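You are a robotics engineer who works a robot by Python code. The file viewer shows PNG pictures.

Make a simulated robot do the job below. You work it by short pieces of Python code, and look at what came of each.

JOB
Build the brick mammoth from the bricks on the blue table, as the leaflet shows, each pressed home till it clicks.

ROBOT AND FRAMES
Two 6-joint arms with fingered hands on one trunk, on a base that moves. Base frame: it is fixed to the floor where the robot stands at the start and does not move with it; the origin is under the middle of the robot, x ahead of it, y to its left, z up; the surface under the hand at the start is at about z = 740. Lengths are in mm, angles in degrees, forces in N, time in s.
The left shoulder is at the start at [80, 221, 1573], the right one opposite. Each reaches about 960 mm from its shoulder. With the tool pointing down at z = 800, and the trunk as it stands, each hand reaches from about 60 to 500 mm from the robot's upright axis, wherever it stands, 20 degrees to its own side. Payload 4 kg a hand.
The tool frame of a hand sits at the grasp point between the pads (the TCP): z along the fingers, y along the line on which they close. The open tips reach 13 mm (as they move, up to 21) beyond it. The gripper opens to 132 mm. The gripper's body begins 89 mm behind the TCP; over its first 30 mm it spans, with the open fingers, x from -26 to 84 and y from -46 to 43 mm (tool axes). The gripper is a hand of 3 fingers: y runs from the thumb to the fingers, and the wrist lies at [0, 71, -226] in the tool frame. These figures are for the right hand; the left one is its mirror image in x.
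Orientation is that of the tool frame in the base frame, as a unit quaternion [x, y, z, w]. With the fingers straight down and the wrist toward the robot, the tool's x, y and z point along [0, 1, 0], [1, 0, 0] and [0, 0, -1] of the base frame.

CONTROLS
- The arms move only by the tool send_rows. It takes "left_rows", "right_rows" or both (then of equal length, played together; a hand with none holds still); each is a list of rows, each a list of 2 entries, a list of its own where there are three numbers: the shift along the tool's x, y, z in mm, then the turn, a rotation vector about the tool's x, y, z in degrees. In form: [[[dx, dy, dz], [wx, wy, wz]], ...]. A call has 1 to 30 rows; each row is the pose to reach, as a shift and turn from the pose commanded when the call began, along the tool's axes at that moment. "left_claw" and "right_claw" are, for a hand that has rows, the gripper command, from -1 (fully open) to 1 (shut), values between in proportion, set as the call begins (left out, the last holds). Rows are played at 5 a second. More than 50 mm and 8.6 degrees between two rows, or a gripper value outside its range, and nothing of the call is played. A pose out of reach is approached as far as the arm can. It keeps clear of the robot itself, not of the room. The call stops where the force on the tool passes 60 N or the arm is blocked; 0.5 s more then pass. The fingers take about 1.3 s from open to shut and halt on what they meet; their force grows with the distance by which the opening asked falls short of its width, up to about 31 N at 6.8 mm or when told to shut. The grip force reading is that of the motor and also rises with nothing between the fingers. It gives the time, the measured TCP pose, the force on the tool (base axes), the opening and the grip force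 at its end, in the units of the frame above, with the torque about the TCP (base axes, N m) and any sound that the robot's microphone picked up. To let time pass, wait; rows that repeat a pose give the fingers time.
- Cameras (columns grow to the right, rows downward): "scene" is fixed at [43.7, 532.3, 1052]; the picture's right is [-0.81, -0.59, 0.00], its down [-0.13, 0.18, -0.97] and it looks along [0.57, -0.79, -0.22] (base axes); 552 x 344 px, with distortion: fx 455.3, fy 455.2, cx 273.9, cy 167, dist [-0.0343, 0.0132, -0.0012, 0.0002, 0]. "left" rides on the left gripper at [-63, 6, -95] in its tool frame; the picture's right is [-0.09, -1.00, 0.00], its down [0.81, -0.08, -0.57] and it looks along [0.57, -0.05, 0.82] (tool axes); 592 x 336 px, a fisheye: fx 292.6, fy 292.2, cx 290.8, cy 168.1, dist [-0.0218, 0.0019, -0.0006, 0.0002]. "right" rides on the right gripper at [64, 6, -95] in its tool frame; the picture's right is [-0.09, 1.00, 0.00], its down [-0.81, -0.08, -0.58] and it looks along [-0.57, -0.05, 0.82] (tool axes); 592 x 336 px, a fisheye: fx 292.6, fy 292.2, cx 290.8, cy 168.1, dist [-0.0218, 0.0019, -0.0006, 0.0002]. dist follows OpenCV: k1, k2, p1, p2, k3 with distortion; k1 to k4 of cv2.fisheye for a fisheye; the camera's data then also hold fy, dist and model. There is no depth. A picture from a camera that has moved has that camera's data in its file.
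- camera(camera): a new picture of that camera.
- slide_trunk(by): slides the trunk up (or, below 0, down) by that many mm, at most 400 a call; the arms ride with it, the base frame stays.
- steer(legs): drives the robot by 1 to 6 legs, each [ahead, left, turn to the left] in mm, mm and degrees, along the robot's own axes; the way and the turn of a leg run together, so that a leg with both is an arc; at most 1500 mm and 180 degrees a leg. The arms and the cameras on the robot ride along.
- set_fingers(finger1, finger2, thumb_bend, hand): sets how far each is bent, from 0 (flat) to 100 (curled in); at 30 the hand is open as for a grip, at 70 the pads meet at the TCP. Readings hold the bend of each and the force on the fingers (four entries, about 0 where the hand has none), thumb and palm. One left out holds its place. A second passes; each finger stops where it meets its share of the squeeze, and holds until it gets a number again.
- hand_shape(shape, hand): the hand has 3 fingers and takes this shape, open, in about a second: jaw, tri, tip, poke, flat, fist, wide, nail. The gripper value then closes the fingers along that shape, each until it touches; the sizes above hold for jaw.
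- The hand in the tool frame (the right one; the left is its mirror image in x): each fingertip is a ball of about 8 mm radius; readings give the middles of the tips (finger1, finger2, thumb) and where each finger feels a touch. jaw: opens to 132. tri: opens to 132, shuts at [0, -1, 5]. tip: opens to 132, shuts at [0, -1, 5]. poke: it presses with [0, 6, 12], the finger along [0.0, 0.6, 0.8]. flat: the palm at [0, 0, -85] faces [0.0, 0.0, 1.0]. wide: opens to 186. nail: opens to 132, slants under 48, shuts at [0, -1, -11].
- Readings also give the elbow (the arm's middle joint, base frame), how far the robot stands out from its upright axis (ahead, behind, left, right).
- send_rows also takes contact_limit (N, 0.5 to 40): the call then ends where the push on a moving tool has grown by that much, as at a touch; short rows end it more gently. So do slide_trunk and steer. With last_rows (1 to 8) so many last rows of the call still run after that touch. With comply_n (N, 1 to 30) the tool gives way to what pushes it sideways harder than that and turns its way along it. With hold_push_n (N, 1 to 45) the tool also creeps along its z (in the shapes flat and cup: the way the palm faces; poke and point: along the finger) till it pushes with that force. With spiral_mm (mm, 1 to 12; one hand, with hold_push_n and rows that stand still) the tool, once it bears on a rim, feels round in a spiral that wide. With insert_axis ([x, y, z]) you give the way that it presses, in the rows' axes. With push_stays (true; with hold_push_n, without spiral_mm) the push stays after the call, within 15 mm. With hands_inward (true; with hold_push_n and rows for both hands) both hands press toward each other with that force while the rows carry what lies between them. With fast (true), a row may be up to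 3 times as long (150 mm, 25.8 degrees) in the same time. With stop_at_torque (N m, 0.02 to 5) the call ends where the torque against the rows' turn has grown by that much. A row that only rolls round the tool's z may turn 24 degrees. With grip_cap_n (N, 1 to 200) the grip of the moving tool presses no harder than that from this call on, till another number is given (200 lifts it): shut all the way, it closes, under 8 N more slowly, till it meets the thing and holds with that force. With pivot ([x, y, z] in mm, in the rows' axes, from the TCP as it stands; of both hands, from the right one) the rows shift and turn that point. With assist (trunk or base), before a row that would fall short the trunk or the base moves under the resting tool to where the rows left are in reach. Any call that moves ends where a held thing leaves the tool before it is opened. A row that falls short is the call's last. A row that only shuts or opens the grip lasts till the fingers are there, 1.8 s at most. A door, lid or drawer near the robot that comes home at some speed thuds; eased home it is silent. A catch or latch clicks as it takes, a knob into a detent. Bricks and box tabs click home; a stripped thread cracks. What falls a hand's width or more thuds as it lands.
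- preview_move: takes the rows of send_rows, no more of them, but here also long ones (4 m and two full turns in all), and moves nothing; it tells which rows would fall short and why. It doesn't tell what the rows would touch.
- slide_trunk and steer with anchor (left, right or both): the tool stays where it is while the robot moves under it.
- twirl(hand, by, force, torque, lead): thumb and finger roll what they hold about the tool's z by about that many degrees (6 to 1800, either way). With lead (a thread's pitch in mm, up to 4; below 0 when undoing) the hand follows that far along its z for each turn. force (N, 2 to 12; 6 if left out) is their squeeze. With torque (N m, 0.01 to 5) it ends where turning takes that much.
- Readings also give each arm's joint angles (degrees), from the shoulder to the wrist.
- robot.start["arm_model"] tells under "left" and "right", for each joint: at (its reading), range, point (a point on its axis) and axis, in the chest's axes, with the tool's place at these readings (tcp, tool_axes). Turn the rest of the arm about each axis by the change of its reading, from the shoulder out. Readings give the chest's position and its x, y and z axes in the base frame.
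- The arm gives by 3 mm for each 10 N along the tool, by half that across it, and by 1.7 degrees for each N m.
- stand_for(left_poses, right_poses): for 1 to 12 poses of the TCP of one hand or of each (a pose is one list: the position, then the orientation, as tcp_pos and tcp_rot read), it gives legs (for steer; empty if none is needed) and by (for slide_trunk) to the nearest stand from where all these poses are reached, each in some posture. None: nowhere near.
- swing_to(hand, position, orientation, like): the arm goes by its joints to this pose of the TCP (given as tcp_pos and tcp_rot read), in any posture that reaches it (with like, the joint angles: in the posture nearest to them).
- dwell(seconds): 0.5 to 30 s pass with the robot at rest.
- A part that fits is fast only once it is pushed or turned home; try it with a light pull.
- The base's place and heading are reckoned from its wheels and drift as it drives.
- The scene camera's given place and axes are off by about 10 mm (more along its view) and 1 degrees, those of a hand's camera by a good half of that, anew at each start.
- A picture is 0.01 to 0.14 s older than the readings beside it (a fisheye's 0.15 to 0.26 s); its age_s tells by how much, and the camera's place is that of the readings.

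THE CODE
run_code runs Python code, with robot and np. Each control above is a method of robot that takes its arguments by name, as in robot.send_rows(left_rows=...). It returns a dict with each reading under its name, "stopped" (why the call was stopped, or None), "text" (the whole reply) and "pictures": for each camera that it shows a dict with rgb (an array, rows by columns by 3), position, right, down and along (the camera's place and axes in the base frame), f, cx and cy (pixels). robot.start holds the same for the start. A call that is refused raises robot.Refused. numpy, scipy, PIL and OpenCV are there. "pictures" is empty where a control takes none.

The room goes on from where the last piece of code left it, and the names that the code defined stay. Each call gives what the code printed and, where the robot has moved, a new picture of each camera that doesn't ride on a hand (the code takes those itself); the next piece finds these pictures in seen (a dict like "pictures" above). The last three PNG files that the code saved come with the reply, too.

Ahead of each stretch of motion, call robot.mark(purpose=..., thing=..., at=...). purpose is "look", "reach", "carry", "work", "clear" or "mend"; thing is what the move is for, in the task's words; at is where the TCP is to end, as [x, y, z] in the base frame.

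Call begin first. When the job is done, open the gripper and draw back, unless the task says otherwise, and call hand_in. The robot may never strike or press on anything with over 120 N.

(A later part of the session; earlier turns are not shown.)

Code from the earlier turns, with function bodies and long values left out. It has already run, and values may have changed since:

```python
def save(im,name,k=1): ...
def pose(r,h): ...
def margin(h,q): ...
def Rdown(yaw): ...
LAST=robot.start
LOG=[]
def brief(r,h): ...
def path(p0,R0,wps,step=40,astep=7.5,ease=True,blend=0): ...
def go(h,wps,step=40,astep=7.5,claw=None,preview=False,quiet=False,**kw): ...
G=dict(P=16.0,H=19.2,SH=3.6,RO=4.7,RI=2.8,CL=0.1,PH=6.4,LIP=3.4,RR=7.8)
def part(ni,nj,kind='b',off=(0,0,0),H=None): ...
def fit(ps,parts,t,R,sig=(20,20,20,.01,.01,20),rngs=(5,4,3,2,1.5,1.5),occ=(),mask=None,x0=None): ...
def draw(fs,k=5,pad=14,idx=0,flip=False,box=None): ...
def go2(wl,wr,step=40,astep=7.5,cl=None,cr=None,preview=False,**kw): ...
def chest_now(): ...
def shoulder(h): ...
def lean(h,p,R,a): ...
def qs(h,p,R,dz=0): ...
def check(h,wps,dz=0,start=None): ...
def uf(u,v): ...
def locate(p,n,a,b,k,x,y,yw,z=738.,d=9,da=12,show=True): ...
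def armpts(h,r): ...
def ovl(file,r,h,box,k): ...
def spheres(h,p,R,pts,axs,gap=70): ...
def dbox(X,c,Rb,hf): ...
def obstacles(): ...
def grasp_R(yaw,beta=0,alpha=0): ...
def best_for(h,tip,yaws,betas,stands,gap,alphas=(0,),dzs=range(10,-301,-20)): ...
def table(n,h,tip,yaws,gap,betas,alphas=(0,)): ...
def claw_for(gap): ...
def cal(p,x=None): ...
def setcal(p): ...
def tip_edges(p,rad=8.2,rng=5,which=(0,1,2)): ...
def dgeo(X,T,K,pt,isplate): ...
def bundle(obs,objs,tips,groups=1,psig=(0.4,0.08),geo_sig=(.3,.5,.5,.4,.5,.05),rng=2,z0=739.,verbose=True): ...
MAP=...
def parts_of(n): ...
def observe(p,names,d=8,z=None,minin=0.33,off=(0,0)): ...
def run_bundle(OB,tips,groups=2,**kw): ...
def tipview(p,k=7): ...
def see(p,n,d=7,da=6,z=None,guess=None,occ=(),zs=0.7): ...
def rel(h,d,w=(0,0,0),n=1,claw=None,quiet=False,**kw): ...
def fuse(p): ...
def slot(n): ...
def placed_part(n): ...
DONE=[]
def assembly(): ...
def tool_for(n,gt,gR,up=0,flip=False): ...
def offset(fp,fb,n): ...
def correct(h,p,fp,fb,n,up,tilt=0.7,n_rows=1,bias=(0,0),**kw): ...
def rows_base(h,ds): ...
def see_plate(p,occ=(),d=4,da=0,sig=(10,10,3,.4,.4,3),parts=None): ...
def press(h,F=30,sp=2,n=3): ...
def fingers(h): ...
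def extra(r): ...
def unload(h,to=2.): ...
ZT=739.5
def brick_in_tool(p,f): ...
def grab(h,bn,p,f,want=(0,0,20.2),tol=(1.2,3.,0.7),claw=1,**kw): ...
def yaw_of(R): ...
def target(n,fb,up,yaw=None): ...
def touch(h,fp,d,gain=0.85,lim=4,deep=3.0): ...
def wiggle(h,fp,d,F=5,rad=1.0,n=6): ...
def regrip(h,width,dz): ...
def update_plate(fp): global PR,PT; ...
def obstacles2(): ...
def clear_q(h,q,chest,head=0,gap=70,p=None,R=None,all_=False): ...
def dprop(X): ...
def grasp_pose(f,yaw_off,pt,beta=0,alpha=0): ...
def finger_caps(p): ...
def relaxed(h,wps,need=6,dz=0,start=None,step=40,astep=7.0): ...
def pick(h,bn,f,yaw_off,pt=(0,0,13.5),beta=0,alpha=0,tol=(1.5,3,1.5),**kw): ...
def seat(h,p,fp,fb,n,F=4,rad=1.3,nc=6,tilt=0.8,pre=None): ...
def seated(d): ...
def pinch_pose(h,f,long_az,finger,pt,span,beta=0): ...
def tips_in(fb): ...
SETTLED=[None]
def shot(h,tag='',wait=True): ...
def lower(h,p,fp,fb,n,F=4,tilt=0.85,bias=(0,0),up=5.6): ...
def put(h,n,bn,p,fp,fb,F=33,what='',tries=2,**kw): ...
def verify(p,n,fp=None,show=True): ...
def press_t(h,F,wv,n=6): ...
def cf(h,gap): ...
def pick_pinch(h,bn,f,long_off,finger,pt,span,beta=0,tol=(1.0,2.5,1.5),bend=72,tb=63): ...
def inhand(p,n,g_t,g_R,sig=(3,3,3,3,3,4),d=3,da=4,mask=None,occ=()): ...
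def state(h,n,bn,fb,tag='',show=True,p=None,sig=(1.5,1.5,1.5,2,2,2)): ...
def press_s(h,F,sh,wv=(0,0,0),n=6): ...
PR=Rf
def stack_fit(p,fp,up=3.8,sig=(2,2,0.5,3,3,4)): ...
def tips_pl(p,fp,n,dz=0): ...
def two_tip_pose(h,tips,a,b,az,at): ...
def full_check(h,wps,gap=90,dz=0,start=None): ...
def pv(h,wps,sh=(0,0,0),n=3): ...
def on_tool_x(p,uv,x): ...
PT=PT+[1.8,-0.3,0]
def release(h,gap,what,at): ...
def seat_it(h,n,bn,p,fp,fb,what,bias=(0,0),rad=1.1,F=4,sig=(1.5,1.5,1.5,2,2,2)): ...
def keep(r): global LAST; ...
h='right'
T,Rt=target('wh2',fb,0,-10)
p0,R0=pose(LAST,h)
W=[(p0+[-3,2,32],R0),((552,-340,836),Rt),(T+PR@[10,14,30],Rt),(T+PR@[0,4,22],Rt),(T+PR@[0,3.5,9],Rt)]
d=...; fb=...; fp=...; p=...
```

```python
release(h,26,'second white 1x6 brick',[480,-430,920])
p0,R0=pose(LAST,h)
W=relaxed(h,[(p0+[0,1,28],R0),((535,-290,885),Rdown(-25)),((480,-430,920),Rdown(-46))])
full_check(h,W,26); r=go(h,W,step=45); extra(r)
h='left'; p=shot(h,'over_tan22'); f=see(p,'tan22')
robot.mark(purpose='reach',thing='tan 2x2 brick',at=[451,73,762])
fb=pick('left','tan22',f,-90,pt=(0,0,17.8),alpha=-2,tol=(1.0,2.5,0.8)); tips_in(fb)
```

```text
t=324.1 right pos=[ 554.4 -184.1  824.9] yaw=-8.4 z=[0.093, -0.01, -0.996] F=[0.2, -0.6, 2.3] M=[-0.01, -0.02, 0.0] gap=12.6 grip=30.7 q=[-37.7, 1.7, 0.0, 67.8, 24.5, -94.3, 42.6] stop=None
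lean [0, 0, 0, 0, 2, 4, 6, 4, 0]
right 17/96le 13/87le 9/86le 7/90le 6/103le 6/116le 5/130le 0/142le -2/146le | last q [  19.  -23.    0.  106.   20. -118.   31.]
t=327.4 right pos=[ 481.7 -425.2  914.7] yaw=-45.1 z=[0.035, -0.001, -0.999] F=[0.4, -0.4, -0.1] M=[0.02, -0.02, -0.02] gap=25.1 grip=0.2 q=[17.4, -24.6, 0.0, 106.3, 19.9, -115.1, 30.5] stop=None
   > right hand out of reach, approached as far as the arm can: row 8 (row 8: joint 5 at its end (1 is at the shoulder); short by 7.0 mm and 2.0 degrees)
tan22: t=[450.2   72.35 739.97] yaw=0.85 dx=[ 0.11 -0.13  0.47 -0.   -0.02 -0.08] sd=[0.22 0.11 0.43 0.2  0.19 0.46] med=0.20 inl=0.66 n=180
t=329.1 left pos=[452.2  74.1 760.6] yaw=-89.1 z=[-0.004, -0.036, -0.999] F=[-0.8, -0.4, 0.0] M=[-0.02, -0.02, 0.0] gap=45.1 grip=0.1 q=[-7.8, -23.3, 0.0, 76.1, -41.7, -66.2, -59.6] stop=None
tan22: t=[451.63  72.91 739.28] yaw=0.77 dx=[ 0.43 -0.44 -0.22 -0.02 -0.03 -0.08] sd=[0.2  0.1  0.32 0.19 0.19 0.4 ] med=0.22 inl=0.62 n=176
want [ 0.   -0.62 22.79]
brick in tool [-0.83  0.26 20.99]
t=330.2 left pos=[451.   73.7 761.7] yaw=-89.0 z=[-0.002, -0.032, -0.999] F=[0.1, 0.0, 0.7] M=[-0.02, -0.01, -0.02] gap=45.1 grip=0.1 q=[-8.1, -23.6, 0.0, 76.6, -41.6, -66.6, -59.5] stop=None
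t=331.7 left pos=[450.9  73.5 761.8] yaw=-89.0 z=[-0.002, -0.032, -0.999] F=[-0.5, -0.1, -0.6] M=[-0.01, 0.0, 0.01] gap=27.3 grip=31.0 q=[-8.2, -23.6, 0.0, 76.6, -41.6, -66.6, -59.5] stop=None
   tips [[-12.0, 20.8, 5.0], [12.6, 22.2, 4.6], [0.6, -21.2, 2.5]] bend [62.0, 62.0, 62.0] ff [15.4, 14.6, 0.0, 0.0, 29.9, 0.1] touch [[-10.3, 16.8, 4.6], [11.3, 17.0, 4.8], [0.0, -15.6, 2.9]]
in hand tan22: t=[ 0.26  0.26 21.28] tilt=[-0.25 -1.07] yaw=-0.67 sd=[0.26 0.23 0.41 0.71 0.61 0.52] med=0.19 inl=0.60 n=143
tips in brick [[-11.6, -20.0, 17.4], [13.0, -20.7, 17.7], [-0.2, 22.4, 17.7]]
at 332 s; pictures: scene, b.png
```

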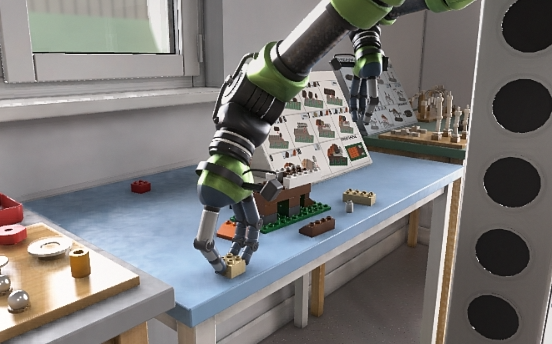

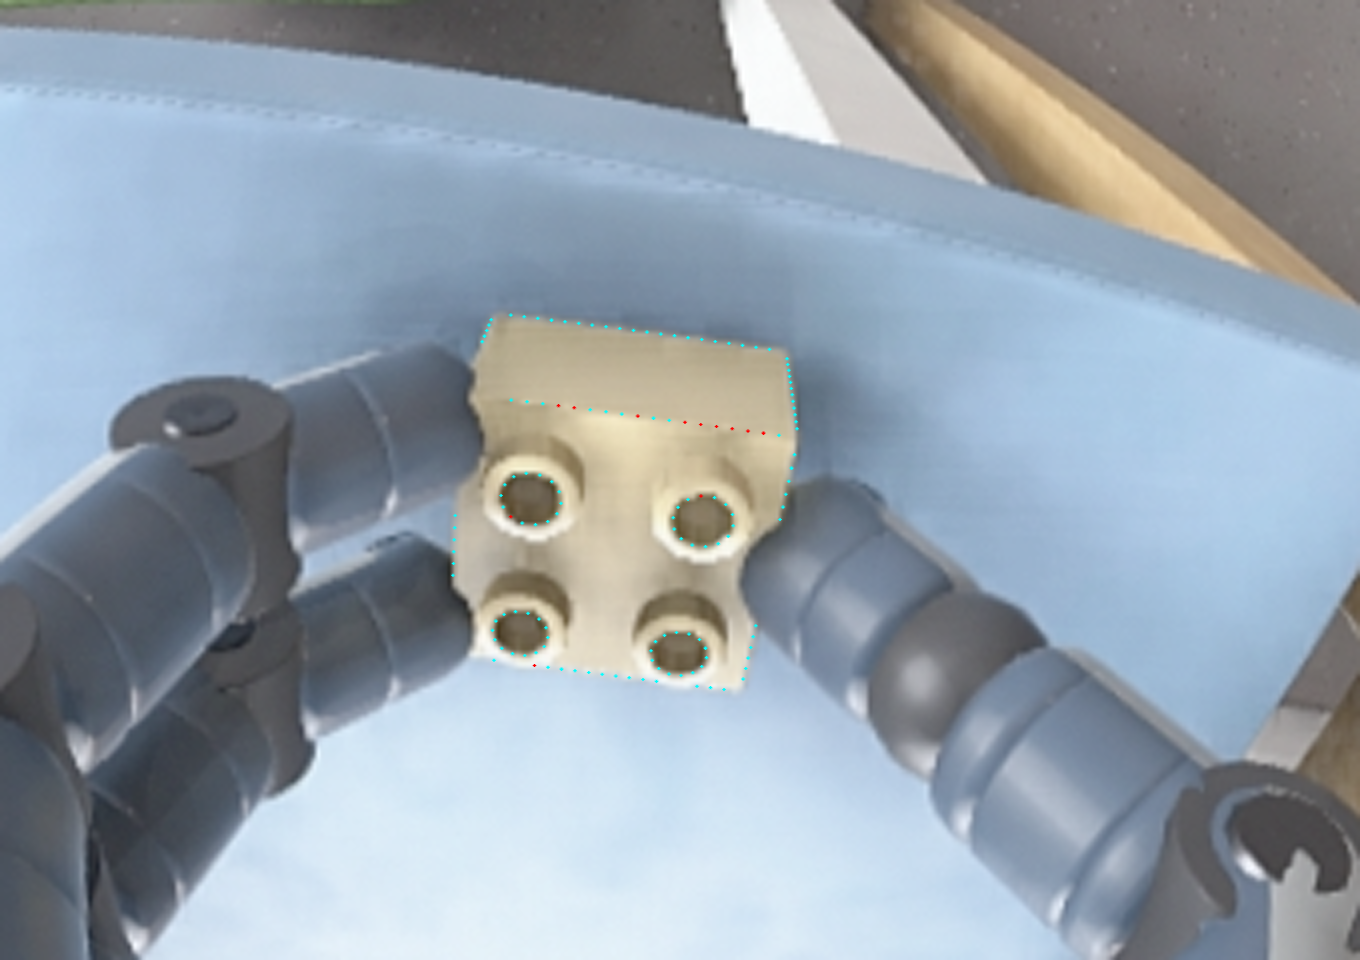

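```python
T,Rt=target('tan22',fb,0,170)
robot.mark(purpose='carry',thing='tan 2x2 brick',at=(T+[0,0,15]).tolist())
p0,R0=pose(LAST,h)
W=[(p0+[0,-2,30],R0),((480,10,835),Rdown(235)),((520,-110,862),Rdown(185)),(T+PR@[-2,0,33],Rt),(T+PR@[-2,0,25.5],Rt)]
if full_check(h,W,32):
    r=go(h,W); extra(r)
    p,fp,fb,d,w=state(h,'tan22','tan22',fb); tips_in(fb)
```

```text
target [ 531.93 -177.18  824.74] 172.5
left 41/85gr 39/99gr 38/113gr 38/128gr 37/142gr 37/156gr 37/173gr 37/191gr 38/210gr 39/230gr 39/231le 40/219le 41/200le 44/172le 49/136le 50/124le | last q [ -52.  -15.    0.   88.  -33.  -50. -120.]
t=336.0 left pos=[ 532.4 -172.9  854. ] yaw=172.6 z=[-0.05, 0.012, -0.999] F=[-0.2, -0.2, -0.1] M=[0.01, -0.01, 0.03] gap=27.4 grip=30.7 q=[-52.2, -16.3, 0.0, 90.1, -33.5, -50.7, -119.3] stop=None
plate: t=[ 530.86 -178.48  739.55] yaw=-99.02 dx=[-0.52 -0.55  0.05 -0.15  0.26  0.11] sd=[0.1  0.23 0.16 0.16 0.08 0.06] med=0.27 inl=0.59 n=888
in hand tan22: t=[ 0.32  0.03 21.17] tilt=[0.14 0.47] yaw=-98.84 sd=[0.28 0.27 0.41 0.57 0.79 0.53] med=0.23 inl=0.56 n=140
offset i,j,up [-4.29 -0.08 29.27] turn [ 0.16 -0.3   0.17]
tips in brick [[-11.6, -20.3, 17.3], [12.4, -20.0, 17.4], [-0.1, 22.1, 17.6]]
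at 337 s; pictures: scene, a.png
```

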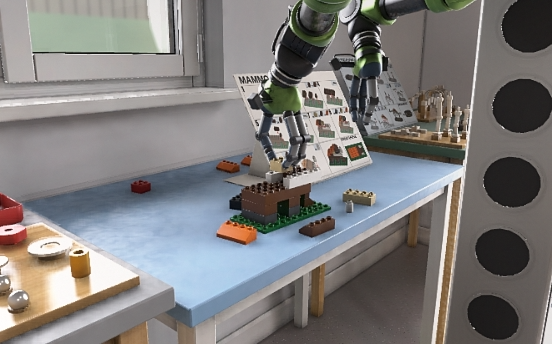

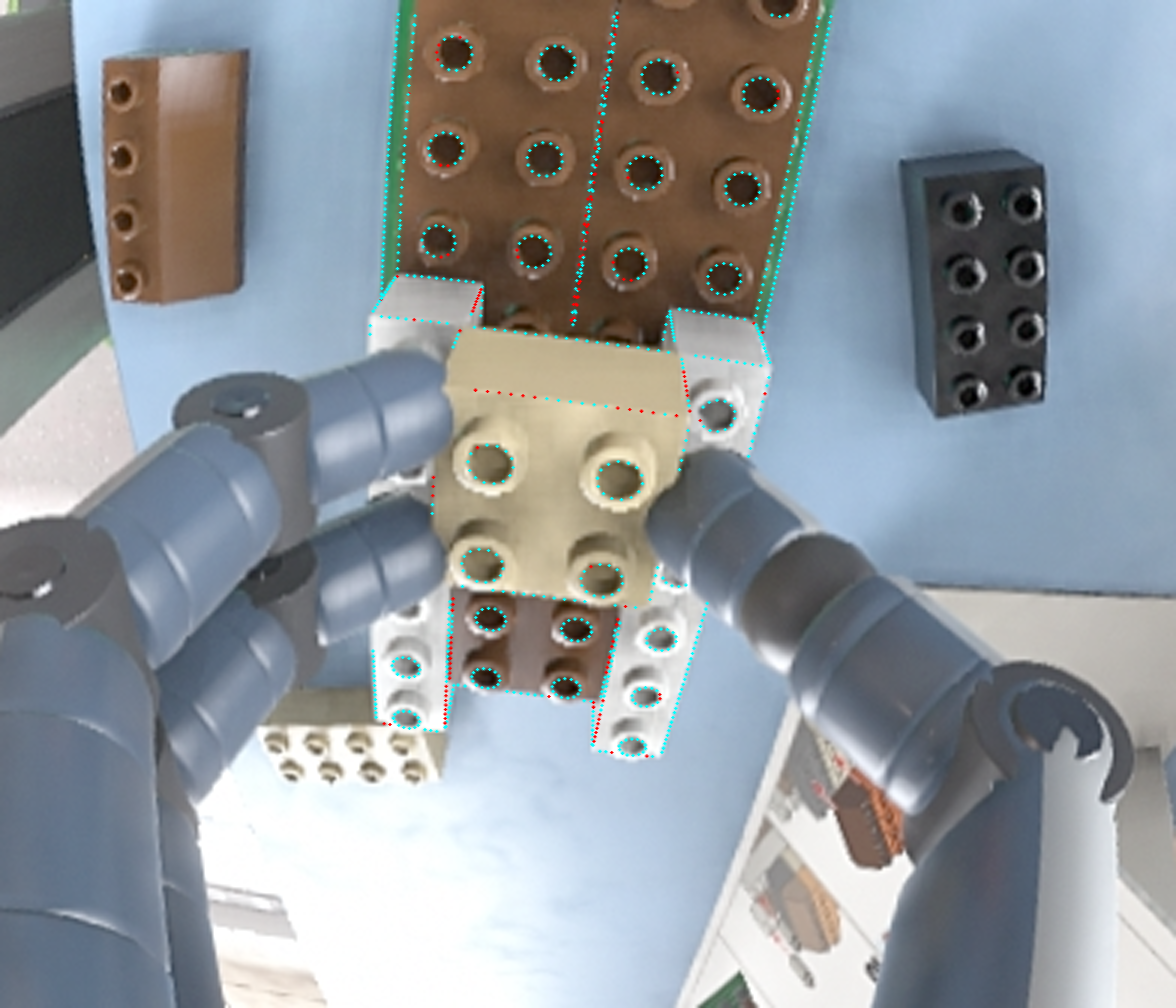

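```python
update_plate(fp)
r=correct(h,p,fp,fb,'tan22',20.3,tilt=0.7,n_rows=2,bias=(-1.5,0)); extra(r)
p,fp,fb,d,w=state(h,'tan22','tan22',fb)
```

```text
offset i,j,up [-4.29 -0.08 29.27] turn [ 0.16 -0.3   0.17]
t=337.5 left pos=[ 530.8 -175.2  844.1] yaw=172.6 z=[-0.05, 0.012, -0.999] F=[-0.5, 0.4, 0.4] M=[0.01, -0.03, -0.01] gap=27.4 grip=31.3 q=[-52.8, -15.5, 0.0, 87.7, -34.5, -49.7, -117.5] stop=None
plate: t=[ 531.26 -178.33  739.64] yaw=-99.08 dx=[-0.4   0.15  0.14 -0.15  0.27 -0.06] sd=[0.09 0.21 0.14 0.15 0.08 0.06] med=0.26 inl=0.56 n=887
in hand tan22: t=[ 0.32 -0.1  21.1 ] tilt=[-0.08  0.66] yaw=-98.57 sd=[0.31 0.26 0.41 0.55 0.82 0.59] med=0.24 inl=0.54 n=141
offset i,j,up [-1.19  0.24 19.63] turn [ 0.43 -0.45  0.51]
at 338 s; pictures: scene, a.png
```

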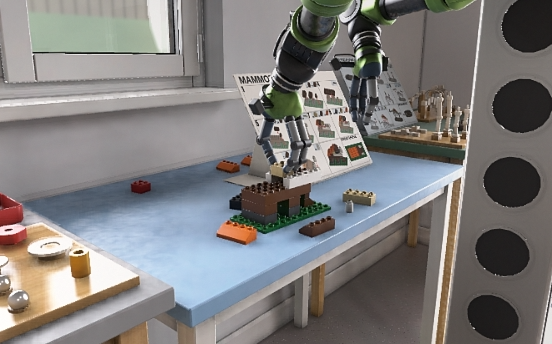

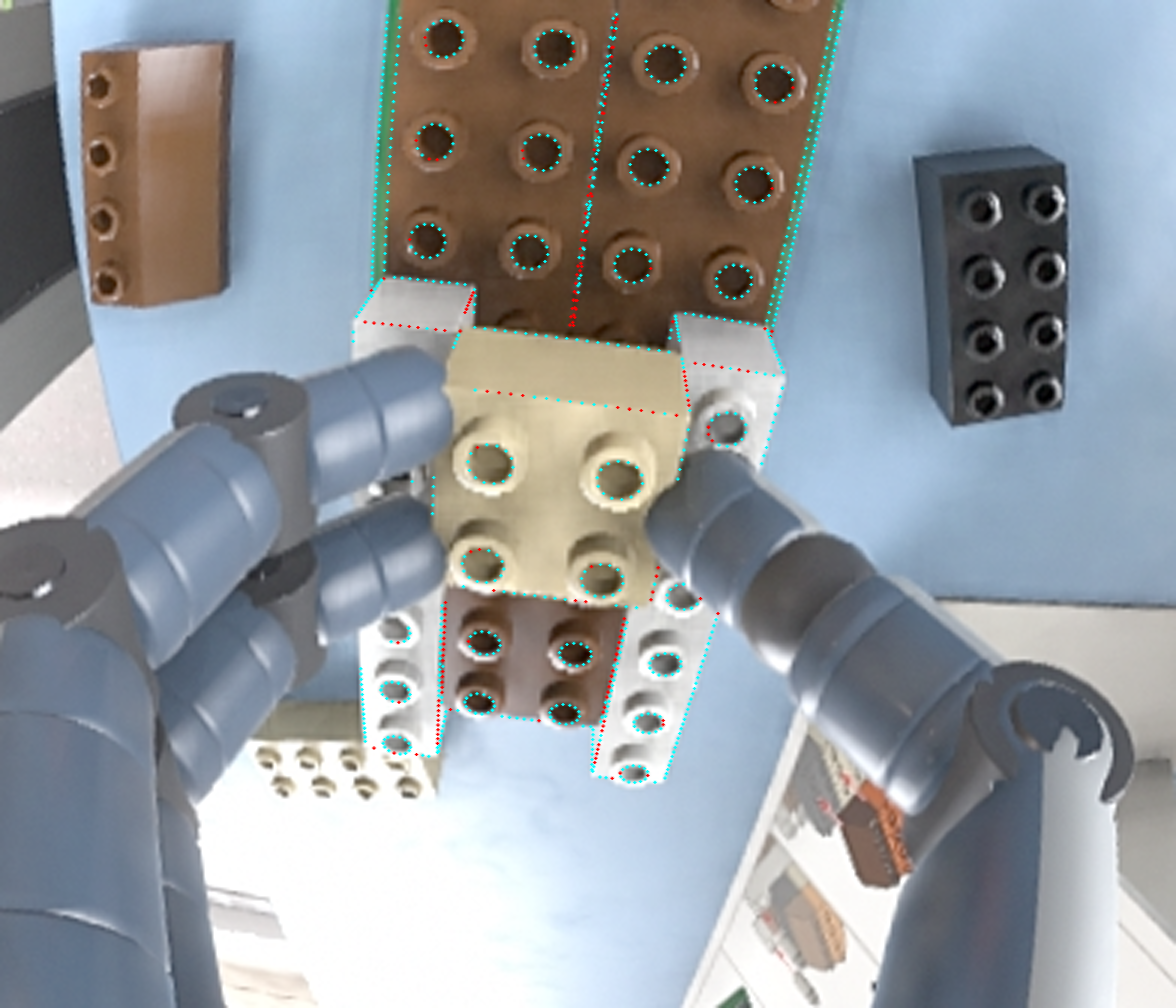

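```python
update_plate(fp)
robot.mark(purpose='work',thing='tan 2x2 brick',at=(pose(LAST,h)[0]-[0,0,5]).tolist())
def feel(h,pts,F=3,wv=(0,0,0)):
    R=pose(LAST,h)[1]; wv=(R.T@(PR@np.array(wv,float))).tolist()
    r=keep(robot.send_rows(**{h+'_rows':[[(R.T@(PR@[a,b,0])).tolist(),wv] for a,b in pts]},hold_push_n=F,insert_axis=(R.T@[0,0,-1.]).tolist())); brief(r,h); extra(r); SETTLED[0]=LAST; return r
r=feel(h,[(0,-0.25),(0,-0.25),(0,-0.9),(0,-0.9),(0,0.4),(0,0.4),(0,-0.25),(0,-0.25)],F=3,wv=(0,0,-0.3)); fingers(h)
p,fp,fb,d,w=state(h,'tan22','tan22',fb)
```

```text
t=340.0 left pos=[ 532.7 -177.2  842.1] yaw=172.1 z=[-0.047, 0.012, -0.999] F=[-0.8, 0.6, 4.5] M=[0.0, -0.05, 0.01] gap=27.8 grip=31.6 q=[-52.8, -15.3, 0.0, 87.1, -34.6, -49.1, -117.7] stop=None
   tips [[-12.0, 20.8, 5.0], [12.0, 21.2, 4.6], [0.6, -21.2, 2.5]] bend [62.0, 62.0, 62.0] ff [16.1, 15.4, 0.0, 0.1, 35.1, 0.0] touch [[-11.4, 16.6, 5.0], [11.5, 15.8, 3.8], [-0.7, -16.4, 4.4]]
plate: t=[ 530.89 -179.23  739.98] yaw=-99.04 dx=[-0.36 -0.1   0.48 -0.15  0.26  0.04] sd=[0.09 0.21 0.14 0.15 0.08 0.05] med=0.26 inl=0.58 n=888
in hand tan22: t=[ 0.21 -0.15 21.06] tilt=[-0.2   0.43] yaw=-99.09 sd=[0.3  0.27 0.39 0.55 0.81 0.55] med=0.22 inl=0.60 n=140
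offset i,j,up [-1.2  -0.21 17.4 ] turn [ 0.49 -0.2  -0.06]
at 340 s; pictures: scene, a.png
```

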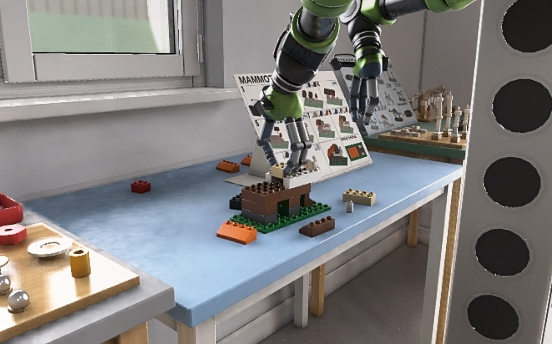

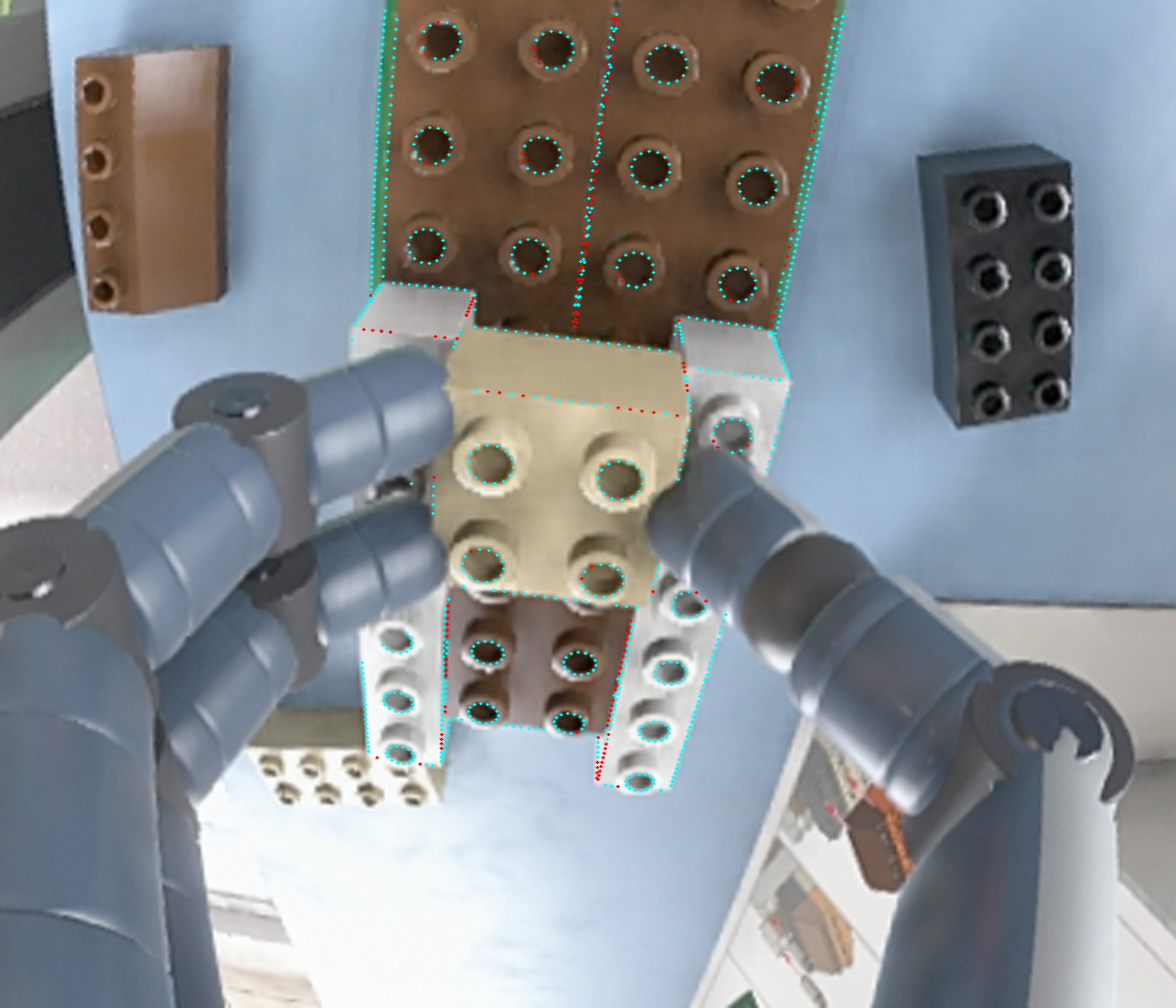

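```python
update_plate(fp)
rel(h,PR@[1.3,0.1,0.9],n=2)
p,fp,fb,d,w=state(h,'tan22','tan22',fb,show=False); update_plate(fp)
if d[2]<18.7 and abs(d[1])<0.5:
    r=rel(h,[0,0,0],claw=cf(h,42)); extra(r); fingers(h)
    p=shot(h,'dropped_tan22')
    fp=see_plate(p,occ=[([part(2,2)],PT+PR@(slot('tan22')+[0,0,4]),PR)]); oc=[(assembly(),fp['t'],fp['R'])]
    res=[fit(p,[part(2,2)],fp['t']+fp['R']@(slot('tan22')+[0,0,u]),fp['R'],sig=(2,1,4,3,4,2),rngs=(6,5,4,3,2,1.5,1.5),occ=oc) for u in (4,8,12,16)]
    ft=max(res,key=lambda f:f['inl']); print(ft['inl'],ft['sd']); offset(fp,ft,'tan22'); save(draw([fp,ft],3,box=(100,0,492,336)),'a.png')
```

```text
t=340.5 left pos=[ 532.6 -177.3  842.2] yaw=172.1 z=[-0.047, 0.012, -0.999] F=[-0.7, 0.7, 2.5] M=[0.03, -0.03, 0.04] gap=27.8 grip=31.3 q=[-52.9, -15.3, 0.0, 87.1, -34.6, -49.1, -117.6] stop=None
plate: t=[ 530.78 -179.4   740.12] yaw=-98.99 dx=[-0.11 -0.17  0.62 -0.13  0.17  0.05] sd=[0.09 0.21 0.14 0.15 0.08 0.05] med=0.26 inl=0.56 n=888
in hand tan22: t=[ 0.19 -0.23 21.03] tilt=[-0.47  0.44] yaw=-99.03 sd=[0.3  0.26 0.39 0.55 0.82 0.54] med=0.20 inl=0.61 n=139
offset i,j,up [-1.01 -0.13 17.49] turn [ 0.67 -0.2  -0.04]
t=342.4 left pos=[ 531.2 -177.8  842.3] yaw=172.2 z=[-0.047, 0.012, -0.999] F=[1.3, 1.3, 0.0] M=[0.0, 0.0, 0.02] gap=42.5 grip=0.1 q=[-52.8, -15.2, 0.0, 87.1, -34.4, -49.1, -117.7] stop=None
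   tips [[-11.7, 28.9, 6.1], [12.2, 29.1, 5.2], [-0.6, -31.1, 4.1]] bend [58.0, 57.0, 57.0] ff [0.0, 0.2, 0.0, 0.0, 0.1, 0.0] touch None
plate: t=[ 530.72 -179.41  740.04] yaw=-99.04 dx=[-0.06 -0.01  0.54 -0.21  0.15 -0.05] sd=[0.09 0.21 0.14 0.14 0.08 0.05] med=0.27 inl=0.56 n=962
0.6415770170047109 [0.4  0.27 0.43 0.52 1.15 0.56]
offset i,j,up [-0.17  0.04  4.77] turn [-0.2  -4.59  0.22]
at 343 s; pictures: scene, a.png
```

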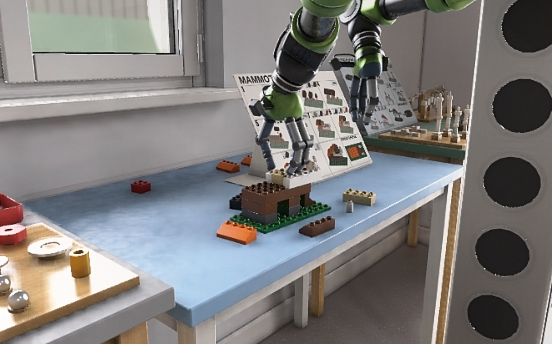

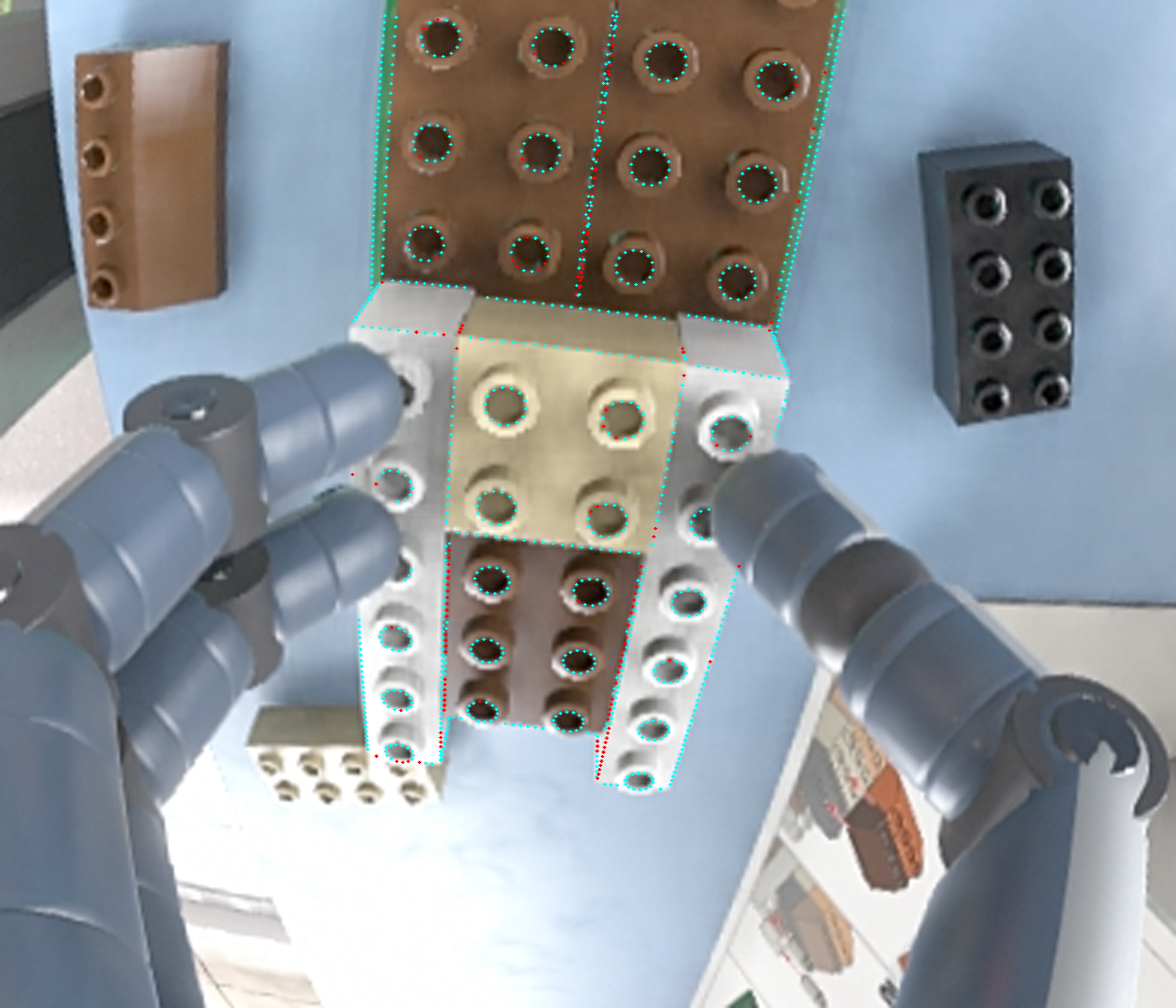

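```python
update_plate(fp); tp,R=p['tcp']
top=fp['t']+fp['R']@(slot('tan22')+[0.8,0,23.6+5.8]); Rp=grasp_R(fp['yaw']+270,0,-2)
Tp=top+[0,0,14.5+3]; e=pose(LAST,h)[0]-tp; print(Tp-tp)
go(h,[(Tp+e+[0,0,1],Rp)],quiet=True); rel(h,[0,0,0],claw=1); fingers(h)
p=shot(h,'shut_tan22'); fp=see_plate(p,occ=[([part(2,2)],ft['t'],ft['R'])]); X=tips_pl(p,fp,'tan22',23.6); save(draw([fp],3,box=(100,0,492,336)),'a.png')
```

```text
[-1.06 -1.6   8.44]
t=345.9 left pos=[ 531.3 -179.1  851.2] yaw=171.0 z=[-0.036, 0.009, -0.999] F=[0.5, 0.6, -0.5] M=[-0.03, 0.02, 0.0] gap=0.0 grip=31.3 q=[-53.2, -16.1, 0.0, 89.5, -34.1, -49.6, -119.4] stop=None
   tips [[-12.4, 1.0, 4.5], [11.8, 1.8, 3.0], [0.0, -0.4, 1.1]] bend [73.0, 73.0, 73.0] ff [0.1, 0.0, 0.0, 0.0, 0.0, 0.0] touch None
plate: t=[ 530.23 -179.51  739.3 ] yaw=-98.99 dx=[-0.49 -0.09 -0.2  -0.21  0.13  0.05] sd=[0.1  0.23 0.17 0.17 0.08 0.07] med=0.23 inl=0.63 n=657
tips from tan22 [[-11.2, 1.9, 21.2], [11.7, 0.5, 22.1], [-0.0, -0.6, 24.7]]
at 346 s; pictures: scene, a.png
```

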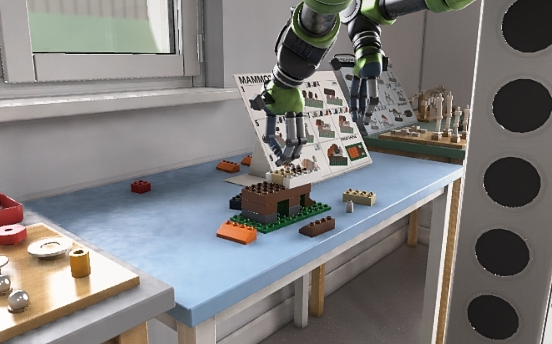

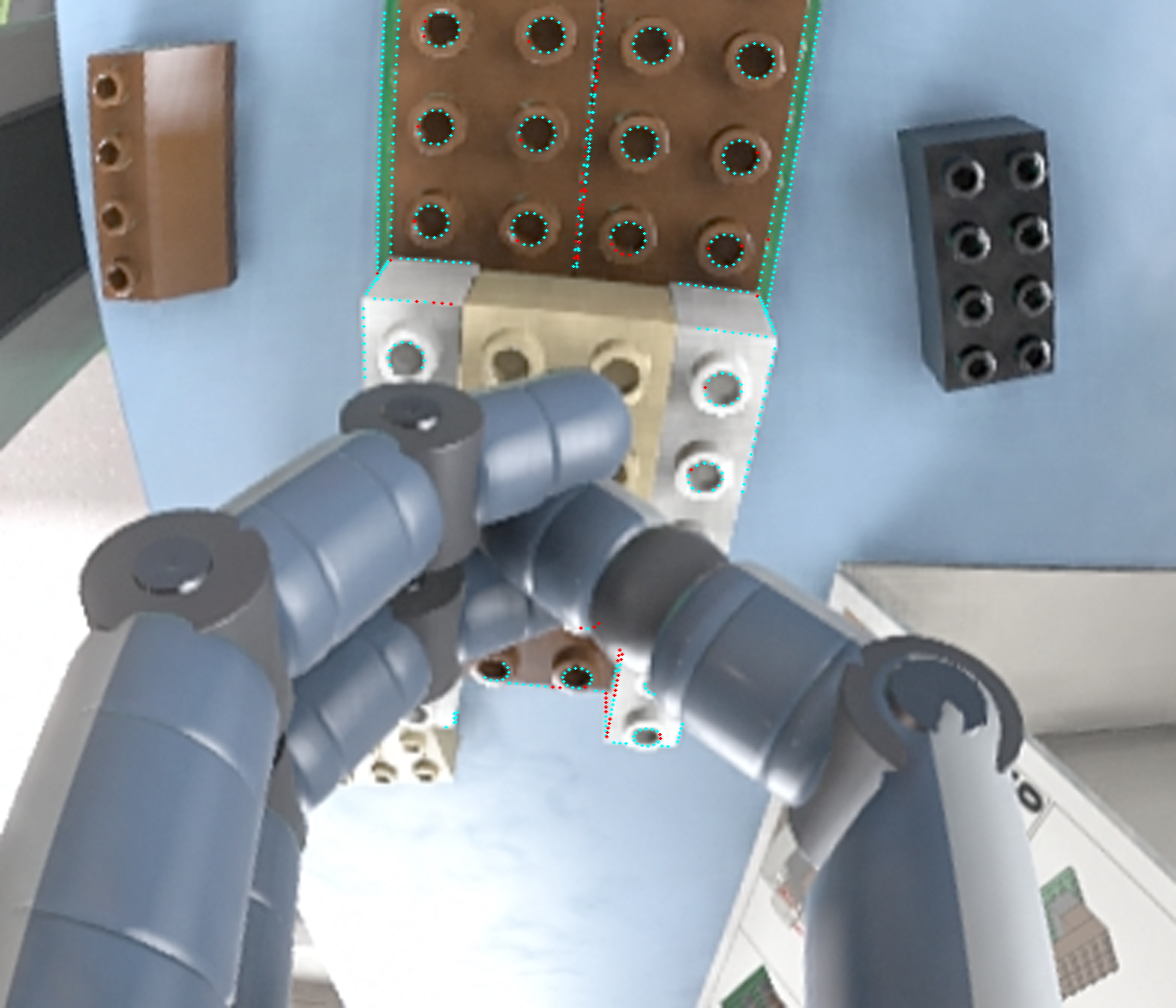

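```python
update_plate(fp)
rel(h,[0,0,-5],quiet=True)
r=feel(h,[(0.3,0)]*4,F=6); fingers(h)
r=press_s(h,24,PR@[0.3,0,0],n=6)
p=shot(h,'press_tan22'); fp=see_plate(p,occ=[([part(2,2)],PT+PR@slot('tan22'),PR)]); X=tips_pl(p,fp,'tan22',23.6); fp,fv=verify(p,'tan22')
```

```text
t=348.1 left pos=[ 532.  -179.5  840. ] yaw=171.0 z=[-0.036, 0.009, -0.999] F=[-1.3, -1.0, 4.1] M=[0.04, -0.01, -0.02] gap=0.0 grip=30.9 q=[-53.2, -15.3, 0.0, 86.6, -35.1, -47.8, -117.8] stop=None
   tips [[-11.4, -1.2, 3.8], [11.9, -0.7, 2.4], [-0.3, 1.4, 0.3]] bend [74.0, 74.0, 75.0] ff [0.0, 0.1, 0.1, 0.1, 0.1, 0.0] touch None
   !! 349.5 heard: click
t=349.5 left pos=[ 529.2 -180.6  835.5] yaw=171.1 z=[-0.032, 0.012, -0.999] F=[-5.9, 1.9, 22.7] M=[0.17, -0.06, 0.15] gap=0.0 grip=30.5 q=[-53.7, -14.8, 0.0, 85.3, -36.2, -47.6, -116.3] stop=None
   > heard: click
   tips [[-12.1, -1.6, 2.2], [11.8, -1.3, 1.6], [-0.3, 1.4, 0.3]] bend [74.0, 74.0, 75.0] ff [34.6, 0.0, 0.1, 0.0, 0.1, 0.0] touch [[-9.1, -3.7, 5.5], None, None]
plate: t=[ 529.9  -179.54  739.15] yaw=-99.10 dx=[-0.33 -0.04 -0.35 -0.18  0.3  -0.12] sd=[0.1  0.21 0.14 0.15 0.08 0.06] med=0.29 inl=0.60 n=694
tips from tan22 [[-10.8, 1.1, 6.8], [13.1, 0.9, 7.2], [1.1, -1.8, 8.7]]
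plate: t=[ 529.9  -179.54  739.15] yaw=-99.10 dx=[-0.33 -0.04 -0.35 -0.18  0.3  -0.12] sd=[0.1  0.21 0.14 0.15 0.08 0.06] med=0.29 inl=0.60 n=694
tan22 med 0.4 inl 0.11 sd [1.98 1.16 1.85 1.85 1.92 1.62] offset i,j,up [0.08 0.   0.04] turn [-0.06  0.04  0.13]
at 350 s; pictures: scene, a.png
```

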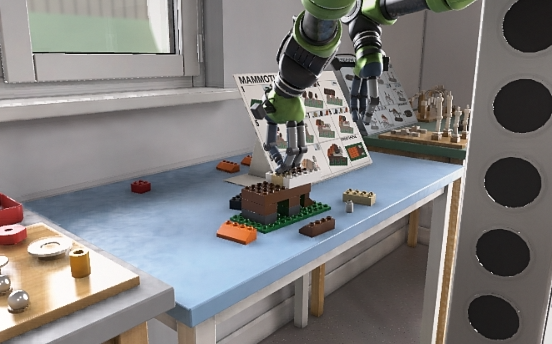

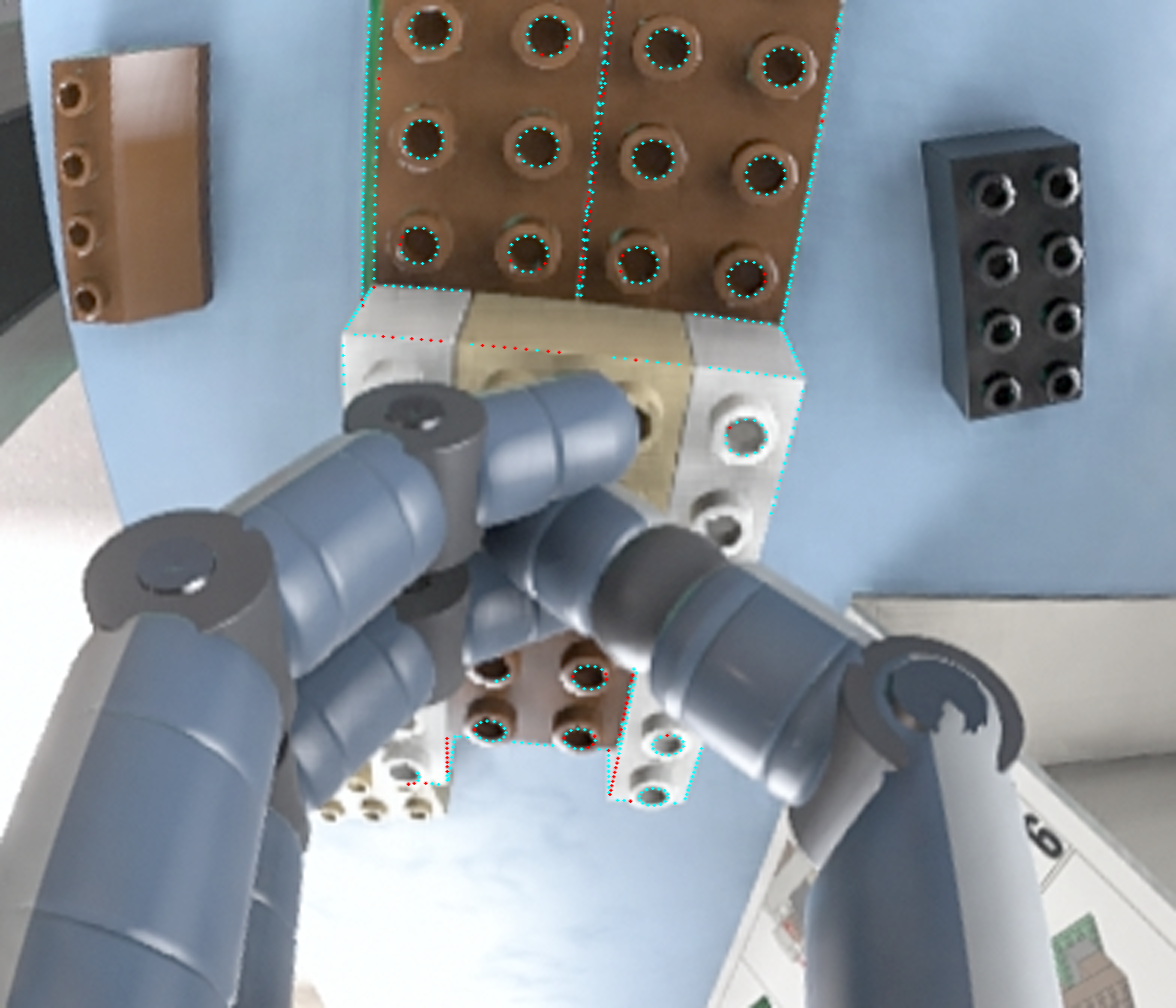

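```python
DONE.append('tan22'); update_plate(fp); print(G)
robot.mark(purpose='clear',thing='tan 2x2 brick',at=[530,-170,862])
p0,R0=pose(LAST,h); go(h,[(p0+[0,0,14],R0),(p0+[0,10,26],R0)],step=20)
MAP['C_or']=(528.5,-33.0,-88.0)
fC=dict(t=np.array([528.5,-33,ZT]),yaw=-88.); TC,RC,wantC=grasp_pose(fC,270,(2,0,13.7),12,-1); print(TC,yaw_of(RC),RC[:,2])
W=[((530,-95,858),Rdown(177)),((529,-32,825),RC),(TC+[0,4,36],RC)]
robot.mark(purpose='reach',thing='orange slope',at=TC.tolist())
if full_check(h,W,78):
    r=go(h,W,claw=cf(h,77)); extra(r); fingers(h)
    p=shot(h,'over_C'); f=see(p,'C_or'); fp,fv=verify(p,'tan22',show=False); save(draw([f,fp,fv],2,box=(0,0,592,336)),'a.png')
```

```text
{'P': 16.0, 'H': 19.2, 'SH': 4.4, 'RO': 4.7, 'RI': 2.8, 'CL': 0.3, 'PH': 6.4, 'LIP': 6.2, 'RR': 7.8}
t=350.7 left pos=[ 531.8 -168.7  853.8] yaw=171.0 z=[-0.038, 0.01, -0.999] F=[0.2, -0.2, -0.3] M=[0.04, -0.04, 0.02] gap=0.0 grip=30.7 q=[-51.5, -17.4, 0.0, 90.9, -33.3, -48.8, -121.2] stop=None
[528.62 -33.96 758.09] -178.2079318917154 [-0.01 -0.21 -0.98]
left 47/133le 43/166le 39/199le 23/201gr -4/163gr -7/150gr | last q [  -6.  -25.    0.   83.   14.  -18. -179.]
t=352.3 left pos=[530.5 -33.9 811.7] yaw=-178.3 z=[-0.008, -0.2, -0.98] F=[0.2, 0.4, -0.8] M=[-0.01, 0.0, 0.02] gap=77.1 grip=0.1 q=[-8.1, -27.0, 0.0, 87.9, 8.1, -20.5, -172.8] stop=None
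   > left hand out of reach, approached as far as the arm can: row 5 (row 5: joint 6 at its end (1 is at the shoulder); short by 4.0 mm and 1.0 degrees)
   tips [[-11.8, 45.6, 6.2], [12.1, 46.1, 5.2], [0.1, -47.0, 3.6]] bend [47.0, 47.0, 47.0] ff [0.0, 0.0, 0.1, 0.0, 0.0, 0.0] touch None
C_or: t=[527.52 -34.35 739.69] yaw=-88.12 dx=[ 0.02 -0.35  0.19 -0.    0.   -0.12] sd=[0.1  0.19 0.3  0.2  0.2  0.28] med=0.22 inl=0.65 n=278
plate: t=[ 531.26 -179.2   739.86] yaw=-99.13 dx=[-0.24  0.34  0.36  0.15 -0.03 -0.03] sd=[0.1  0.2  0.12 0.1  0.09 0.07] med=0.33 inl=0.38 n=2250
tan22 med 0.26 inl 0.39 sd [0.75 1.91 0.61 1.18 1.26 1.78] offset i,j,up [-0.12  0.63  0.18] turn [-0.15 -0.37 -0.11]
at 353 s; pictures: scene, a.png
```

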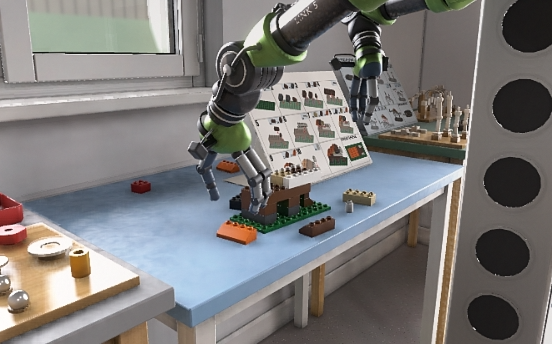

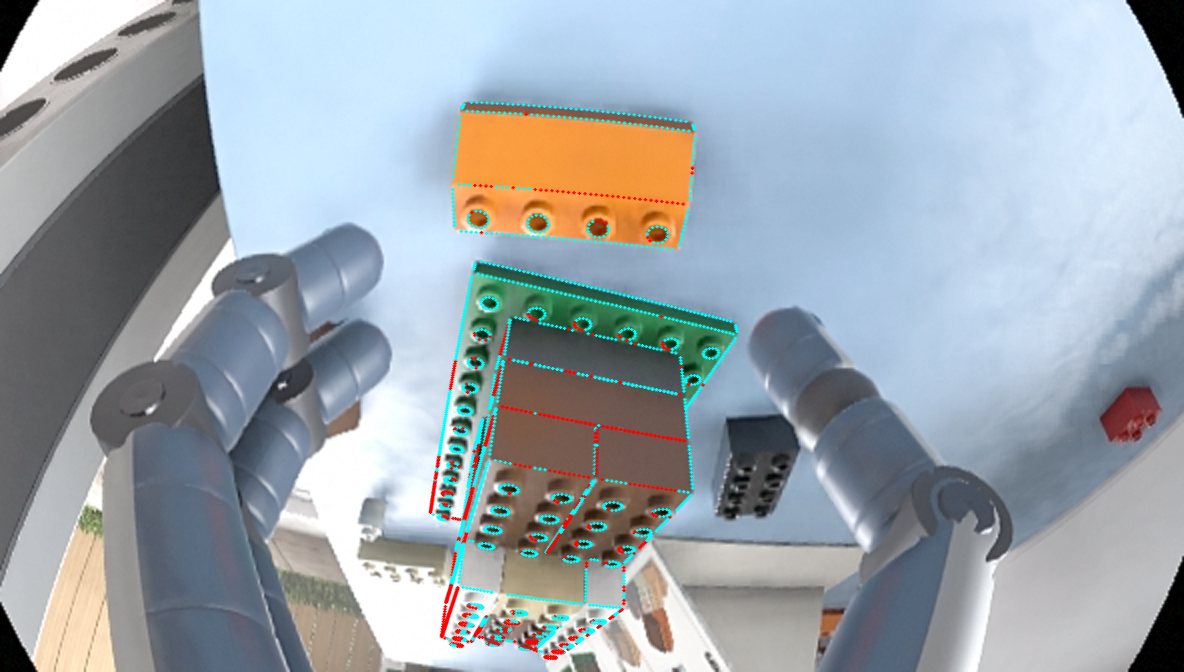

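```python
def full_check(h,wps,gap=90,dz=0,start=None,mm=2):
    st=start or pose(LAST,h); poses=path(*st,wps); c,hd=chest_now(); out=[]; ql=qs(h,*st,dz); ok=True
    for p,R in poses:
        q=qs(h,p,R,dz)
        if q is None: out.append('x'); ok=False; continue
        if ql is not None and np.abs(q-ql).max()>35: out.append('JUMP%d'%np.abs(q-ql).max()); ok=False
        ql=q; d,k=clear_q(h,q,c+[0,0,dz],hd,gap); m=margin(h,q); out.append(f"{int(m)}/{int(d)}{k[:2]}"); ok&=bool(m>=mm and d>0)
    print(h,' '.join(out),'| last q',None if q is None else q.round(),'OK' if ok else 'NOT OK'); return ok
update_plate(fp)
for be in (0,2,4,6,8):
    T_,R_,_=grasp_pose(f,270,(2,0,12.5),be,-1); print(be,qs(h,T_,R_).round(),qs(h,T_+[0,0,30],R_).round())
```

```text
0 [ -25.  -20.    0.   73.  -45.  -24. -116.] [ -25.  -23.    0.   81.  -38.  -28. -124.]
2 [ -23.  -20.    0.   73.  -41.  -21. -120.] [ -23.  -23.    0.   81.  -33.  -25. -129.]
4 [ -20.  -20.    0.   73.  -36.  -18. -126.] [ -20.  -24.    0.   82.  -28.  -23. -134.]
6 [ -17.  -21.    0.   73.  -28.  -15. -134.] [ -17.  -24.    0.   82.  -21.  -20. -142.]
8 [ -14.  -21.    0.   73.  -17.  -13. -146.] [ -14.  -24.    0.   81.  -12.  -18. -151.]
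at 353 s; pictures: none, as the robot has not moved
```

```python
fb=pick('left','C_or',f,270,pt=(1.8,0,12.8),beta=5,alpha=-1,tol=(0.7,2.5,0.8)); tips_in(fb)
```

```text
t=354.3 left pos=[526.2 -36.8 759.4] yaw=-178.2 z=[-0.014, -0.089, -0.996] F=[0.3, 1.1, 0.1] M=[-0.02, 0.04, 0.03] gap=77.1 grip=0.2 q=[-19.4, -21.5, 0.0, 74.3, -33.3, -17.1, -128.4] stop=None
C_or: t=[528.3  -34.2  739.37] yaw=-88.07 dx=[-0.22  0.15 -0.13  0.02  0.    0.05] sd=[0.08 0.14 0.19 0.19 0.19 0.25] med=0.24 inl=0.57 n=263
want [-2.91 -0.22 17.59]
brick in tool [-5.44 -1.76 19.44]
t=355.4 left pos=[527.5 -33.2 758.1] yaw=-178.2 z=[-0.014, -0.089, -0.996] F=[-0.4, -0.6, 0.3] M=[0.01, -0.02, -0.01] gap=77.1 grip=0.0 q=[-17.9, -21.3, 0.0, 73.8, -31.1, -16.2, -131.5] stop=None
t=356.9 left pos=[527.5 -33.1 758. ] yaw=-178.2 z=[-0.014, -0.089, -0.996] F=[-0.7, -0.9, -0.7] M=[-0.02, 0.05, 0.0] gap=57.6 grip=31.9 q=[-17.9, -21.3, 0.0, 73.8, -31.2, -16.2, -131.5] stop=None
   tips [[-11.5, 38.7, 5.0], [12.3, 38.7, 5.5], [-0.1, -35.9, 3.2]] bend [52.0, 52.0, 52.0] ff [14.9, 16.0, 0.0, 0.1, 31.0, 0.0] touch [[-10.4, 33.2, 6.4], [11.5, 33.4, 5.2], [-0.7, -30.6, 3.1]]
in hand C_or: t=[-1.53  1.19 17.43] tilt=[-1.04 -0.21] yaw=-87.82 sd=[0.13 0.24 0.23 0.78 0.7  0.55] med=0.25 inl=0.54 n=236
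tips in brick [[-12.3, -36.5, 12.0], [12.4, -37.1, 14.4], [0.4, 37.6, 13.0]]
at 357 s; pictures: scene, b.png
```

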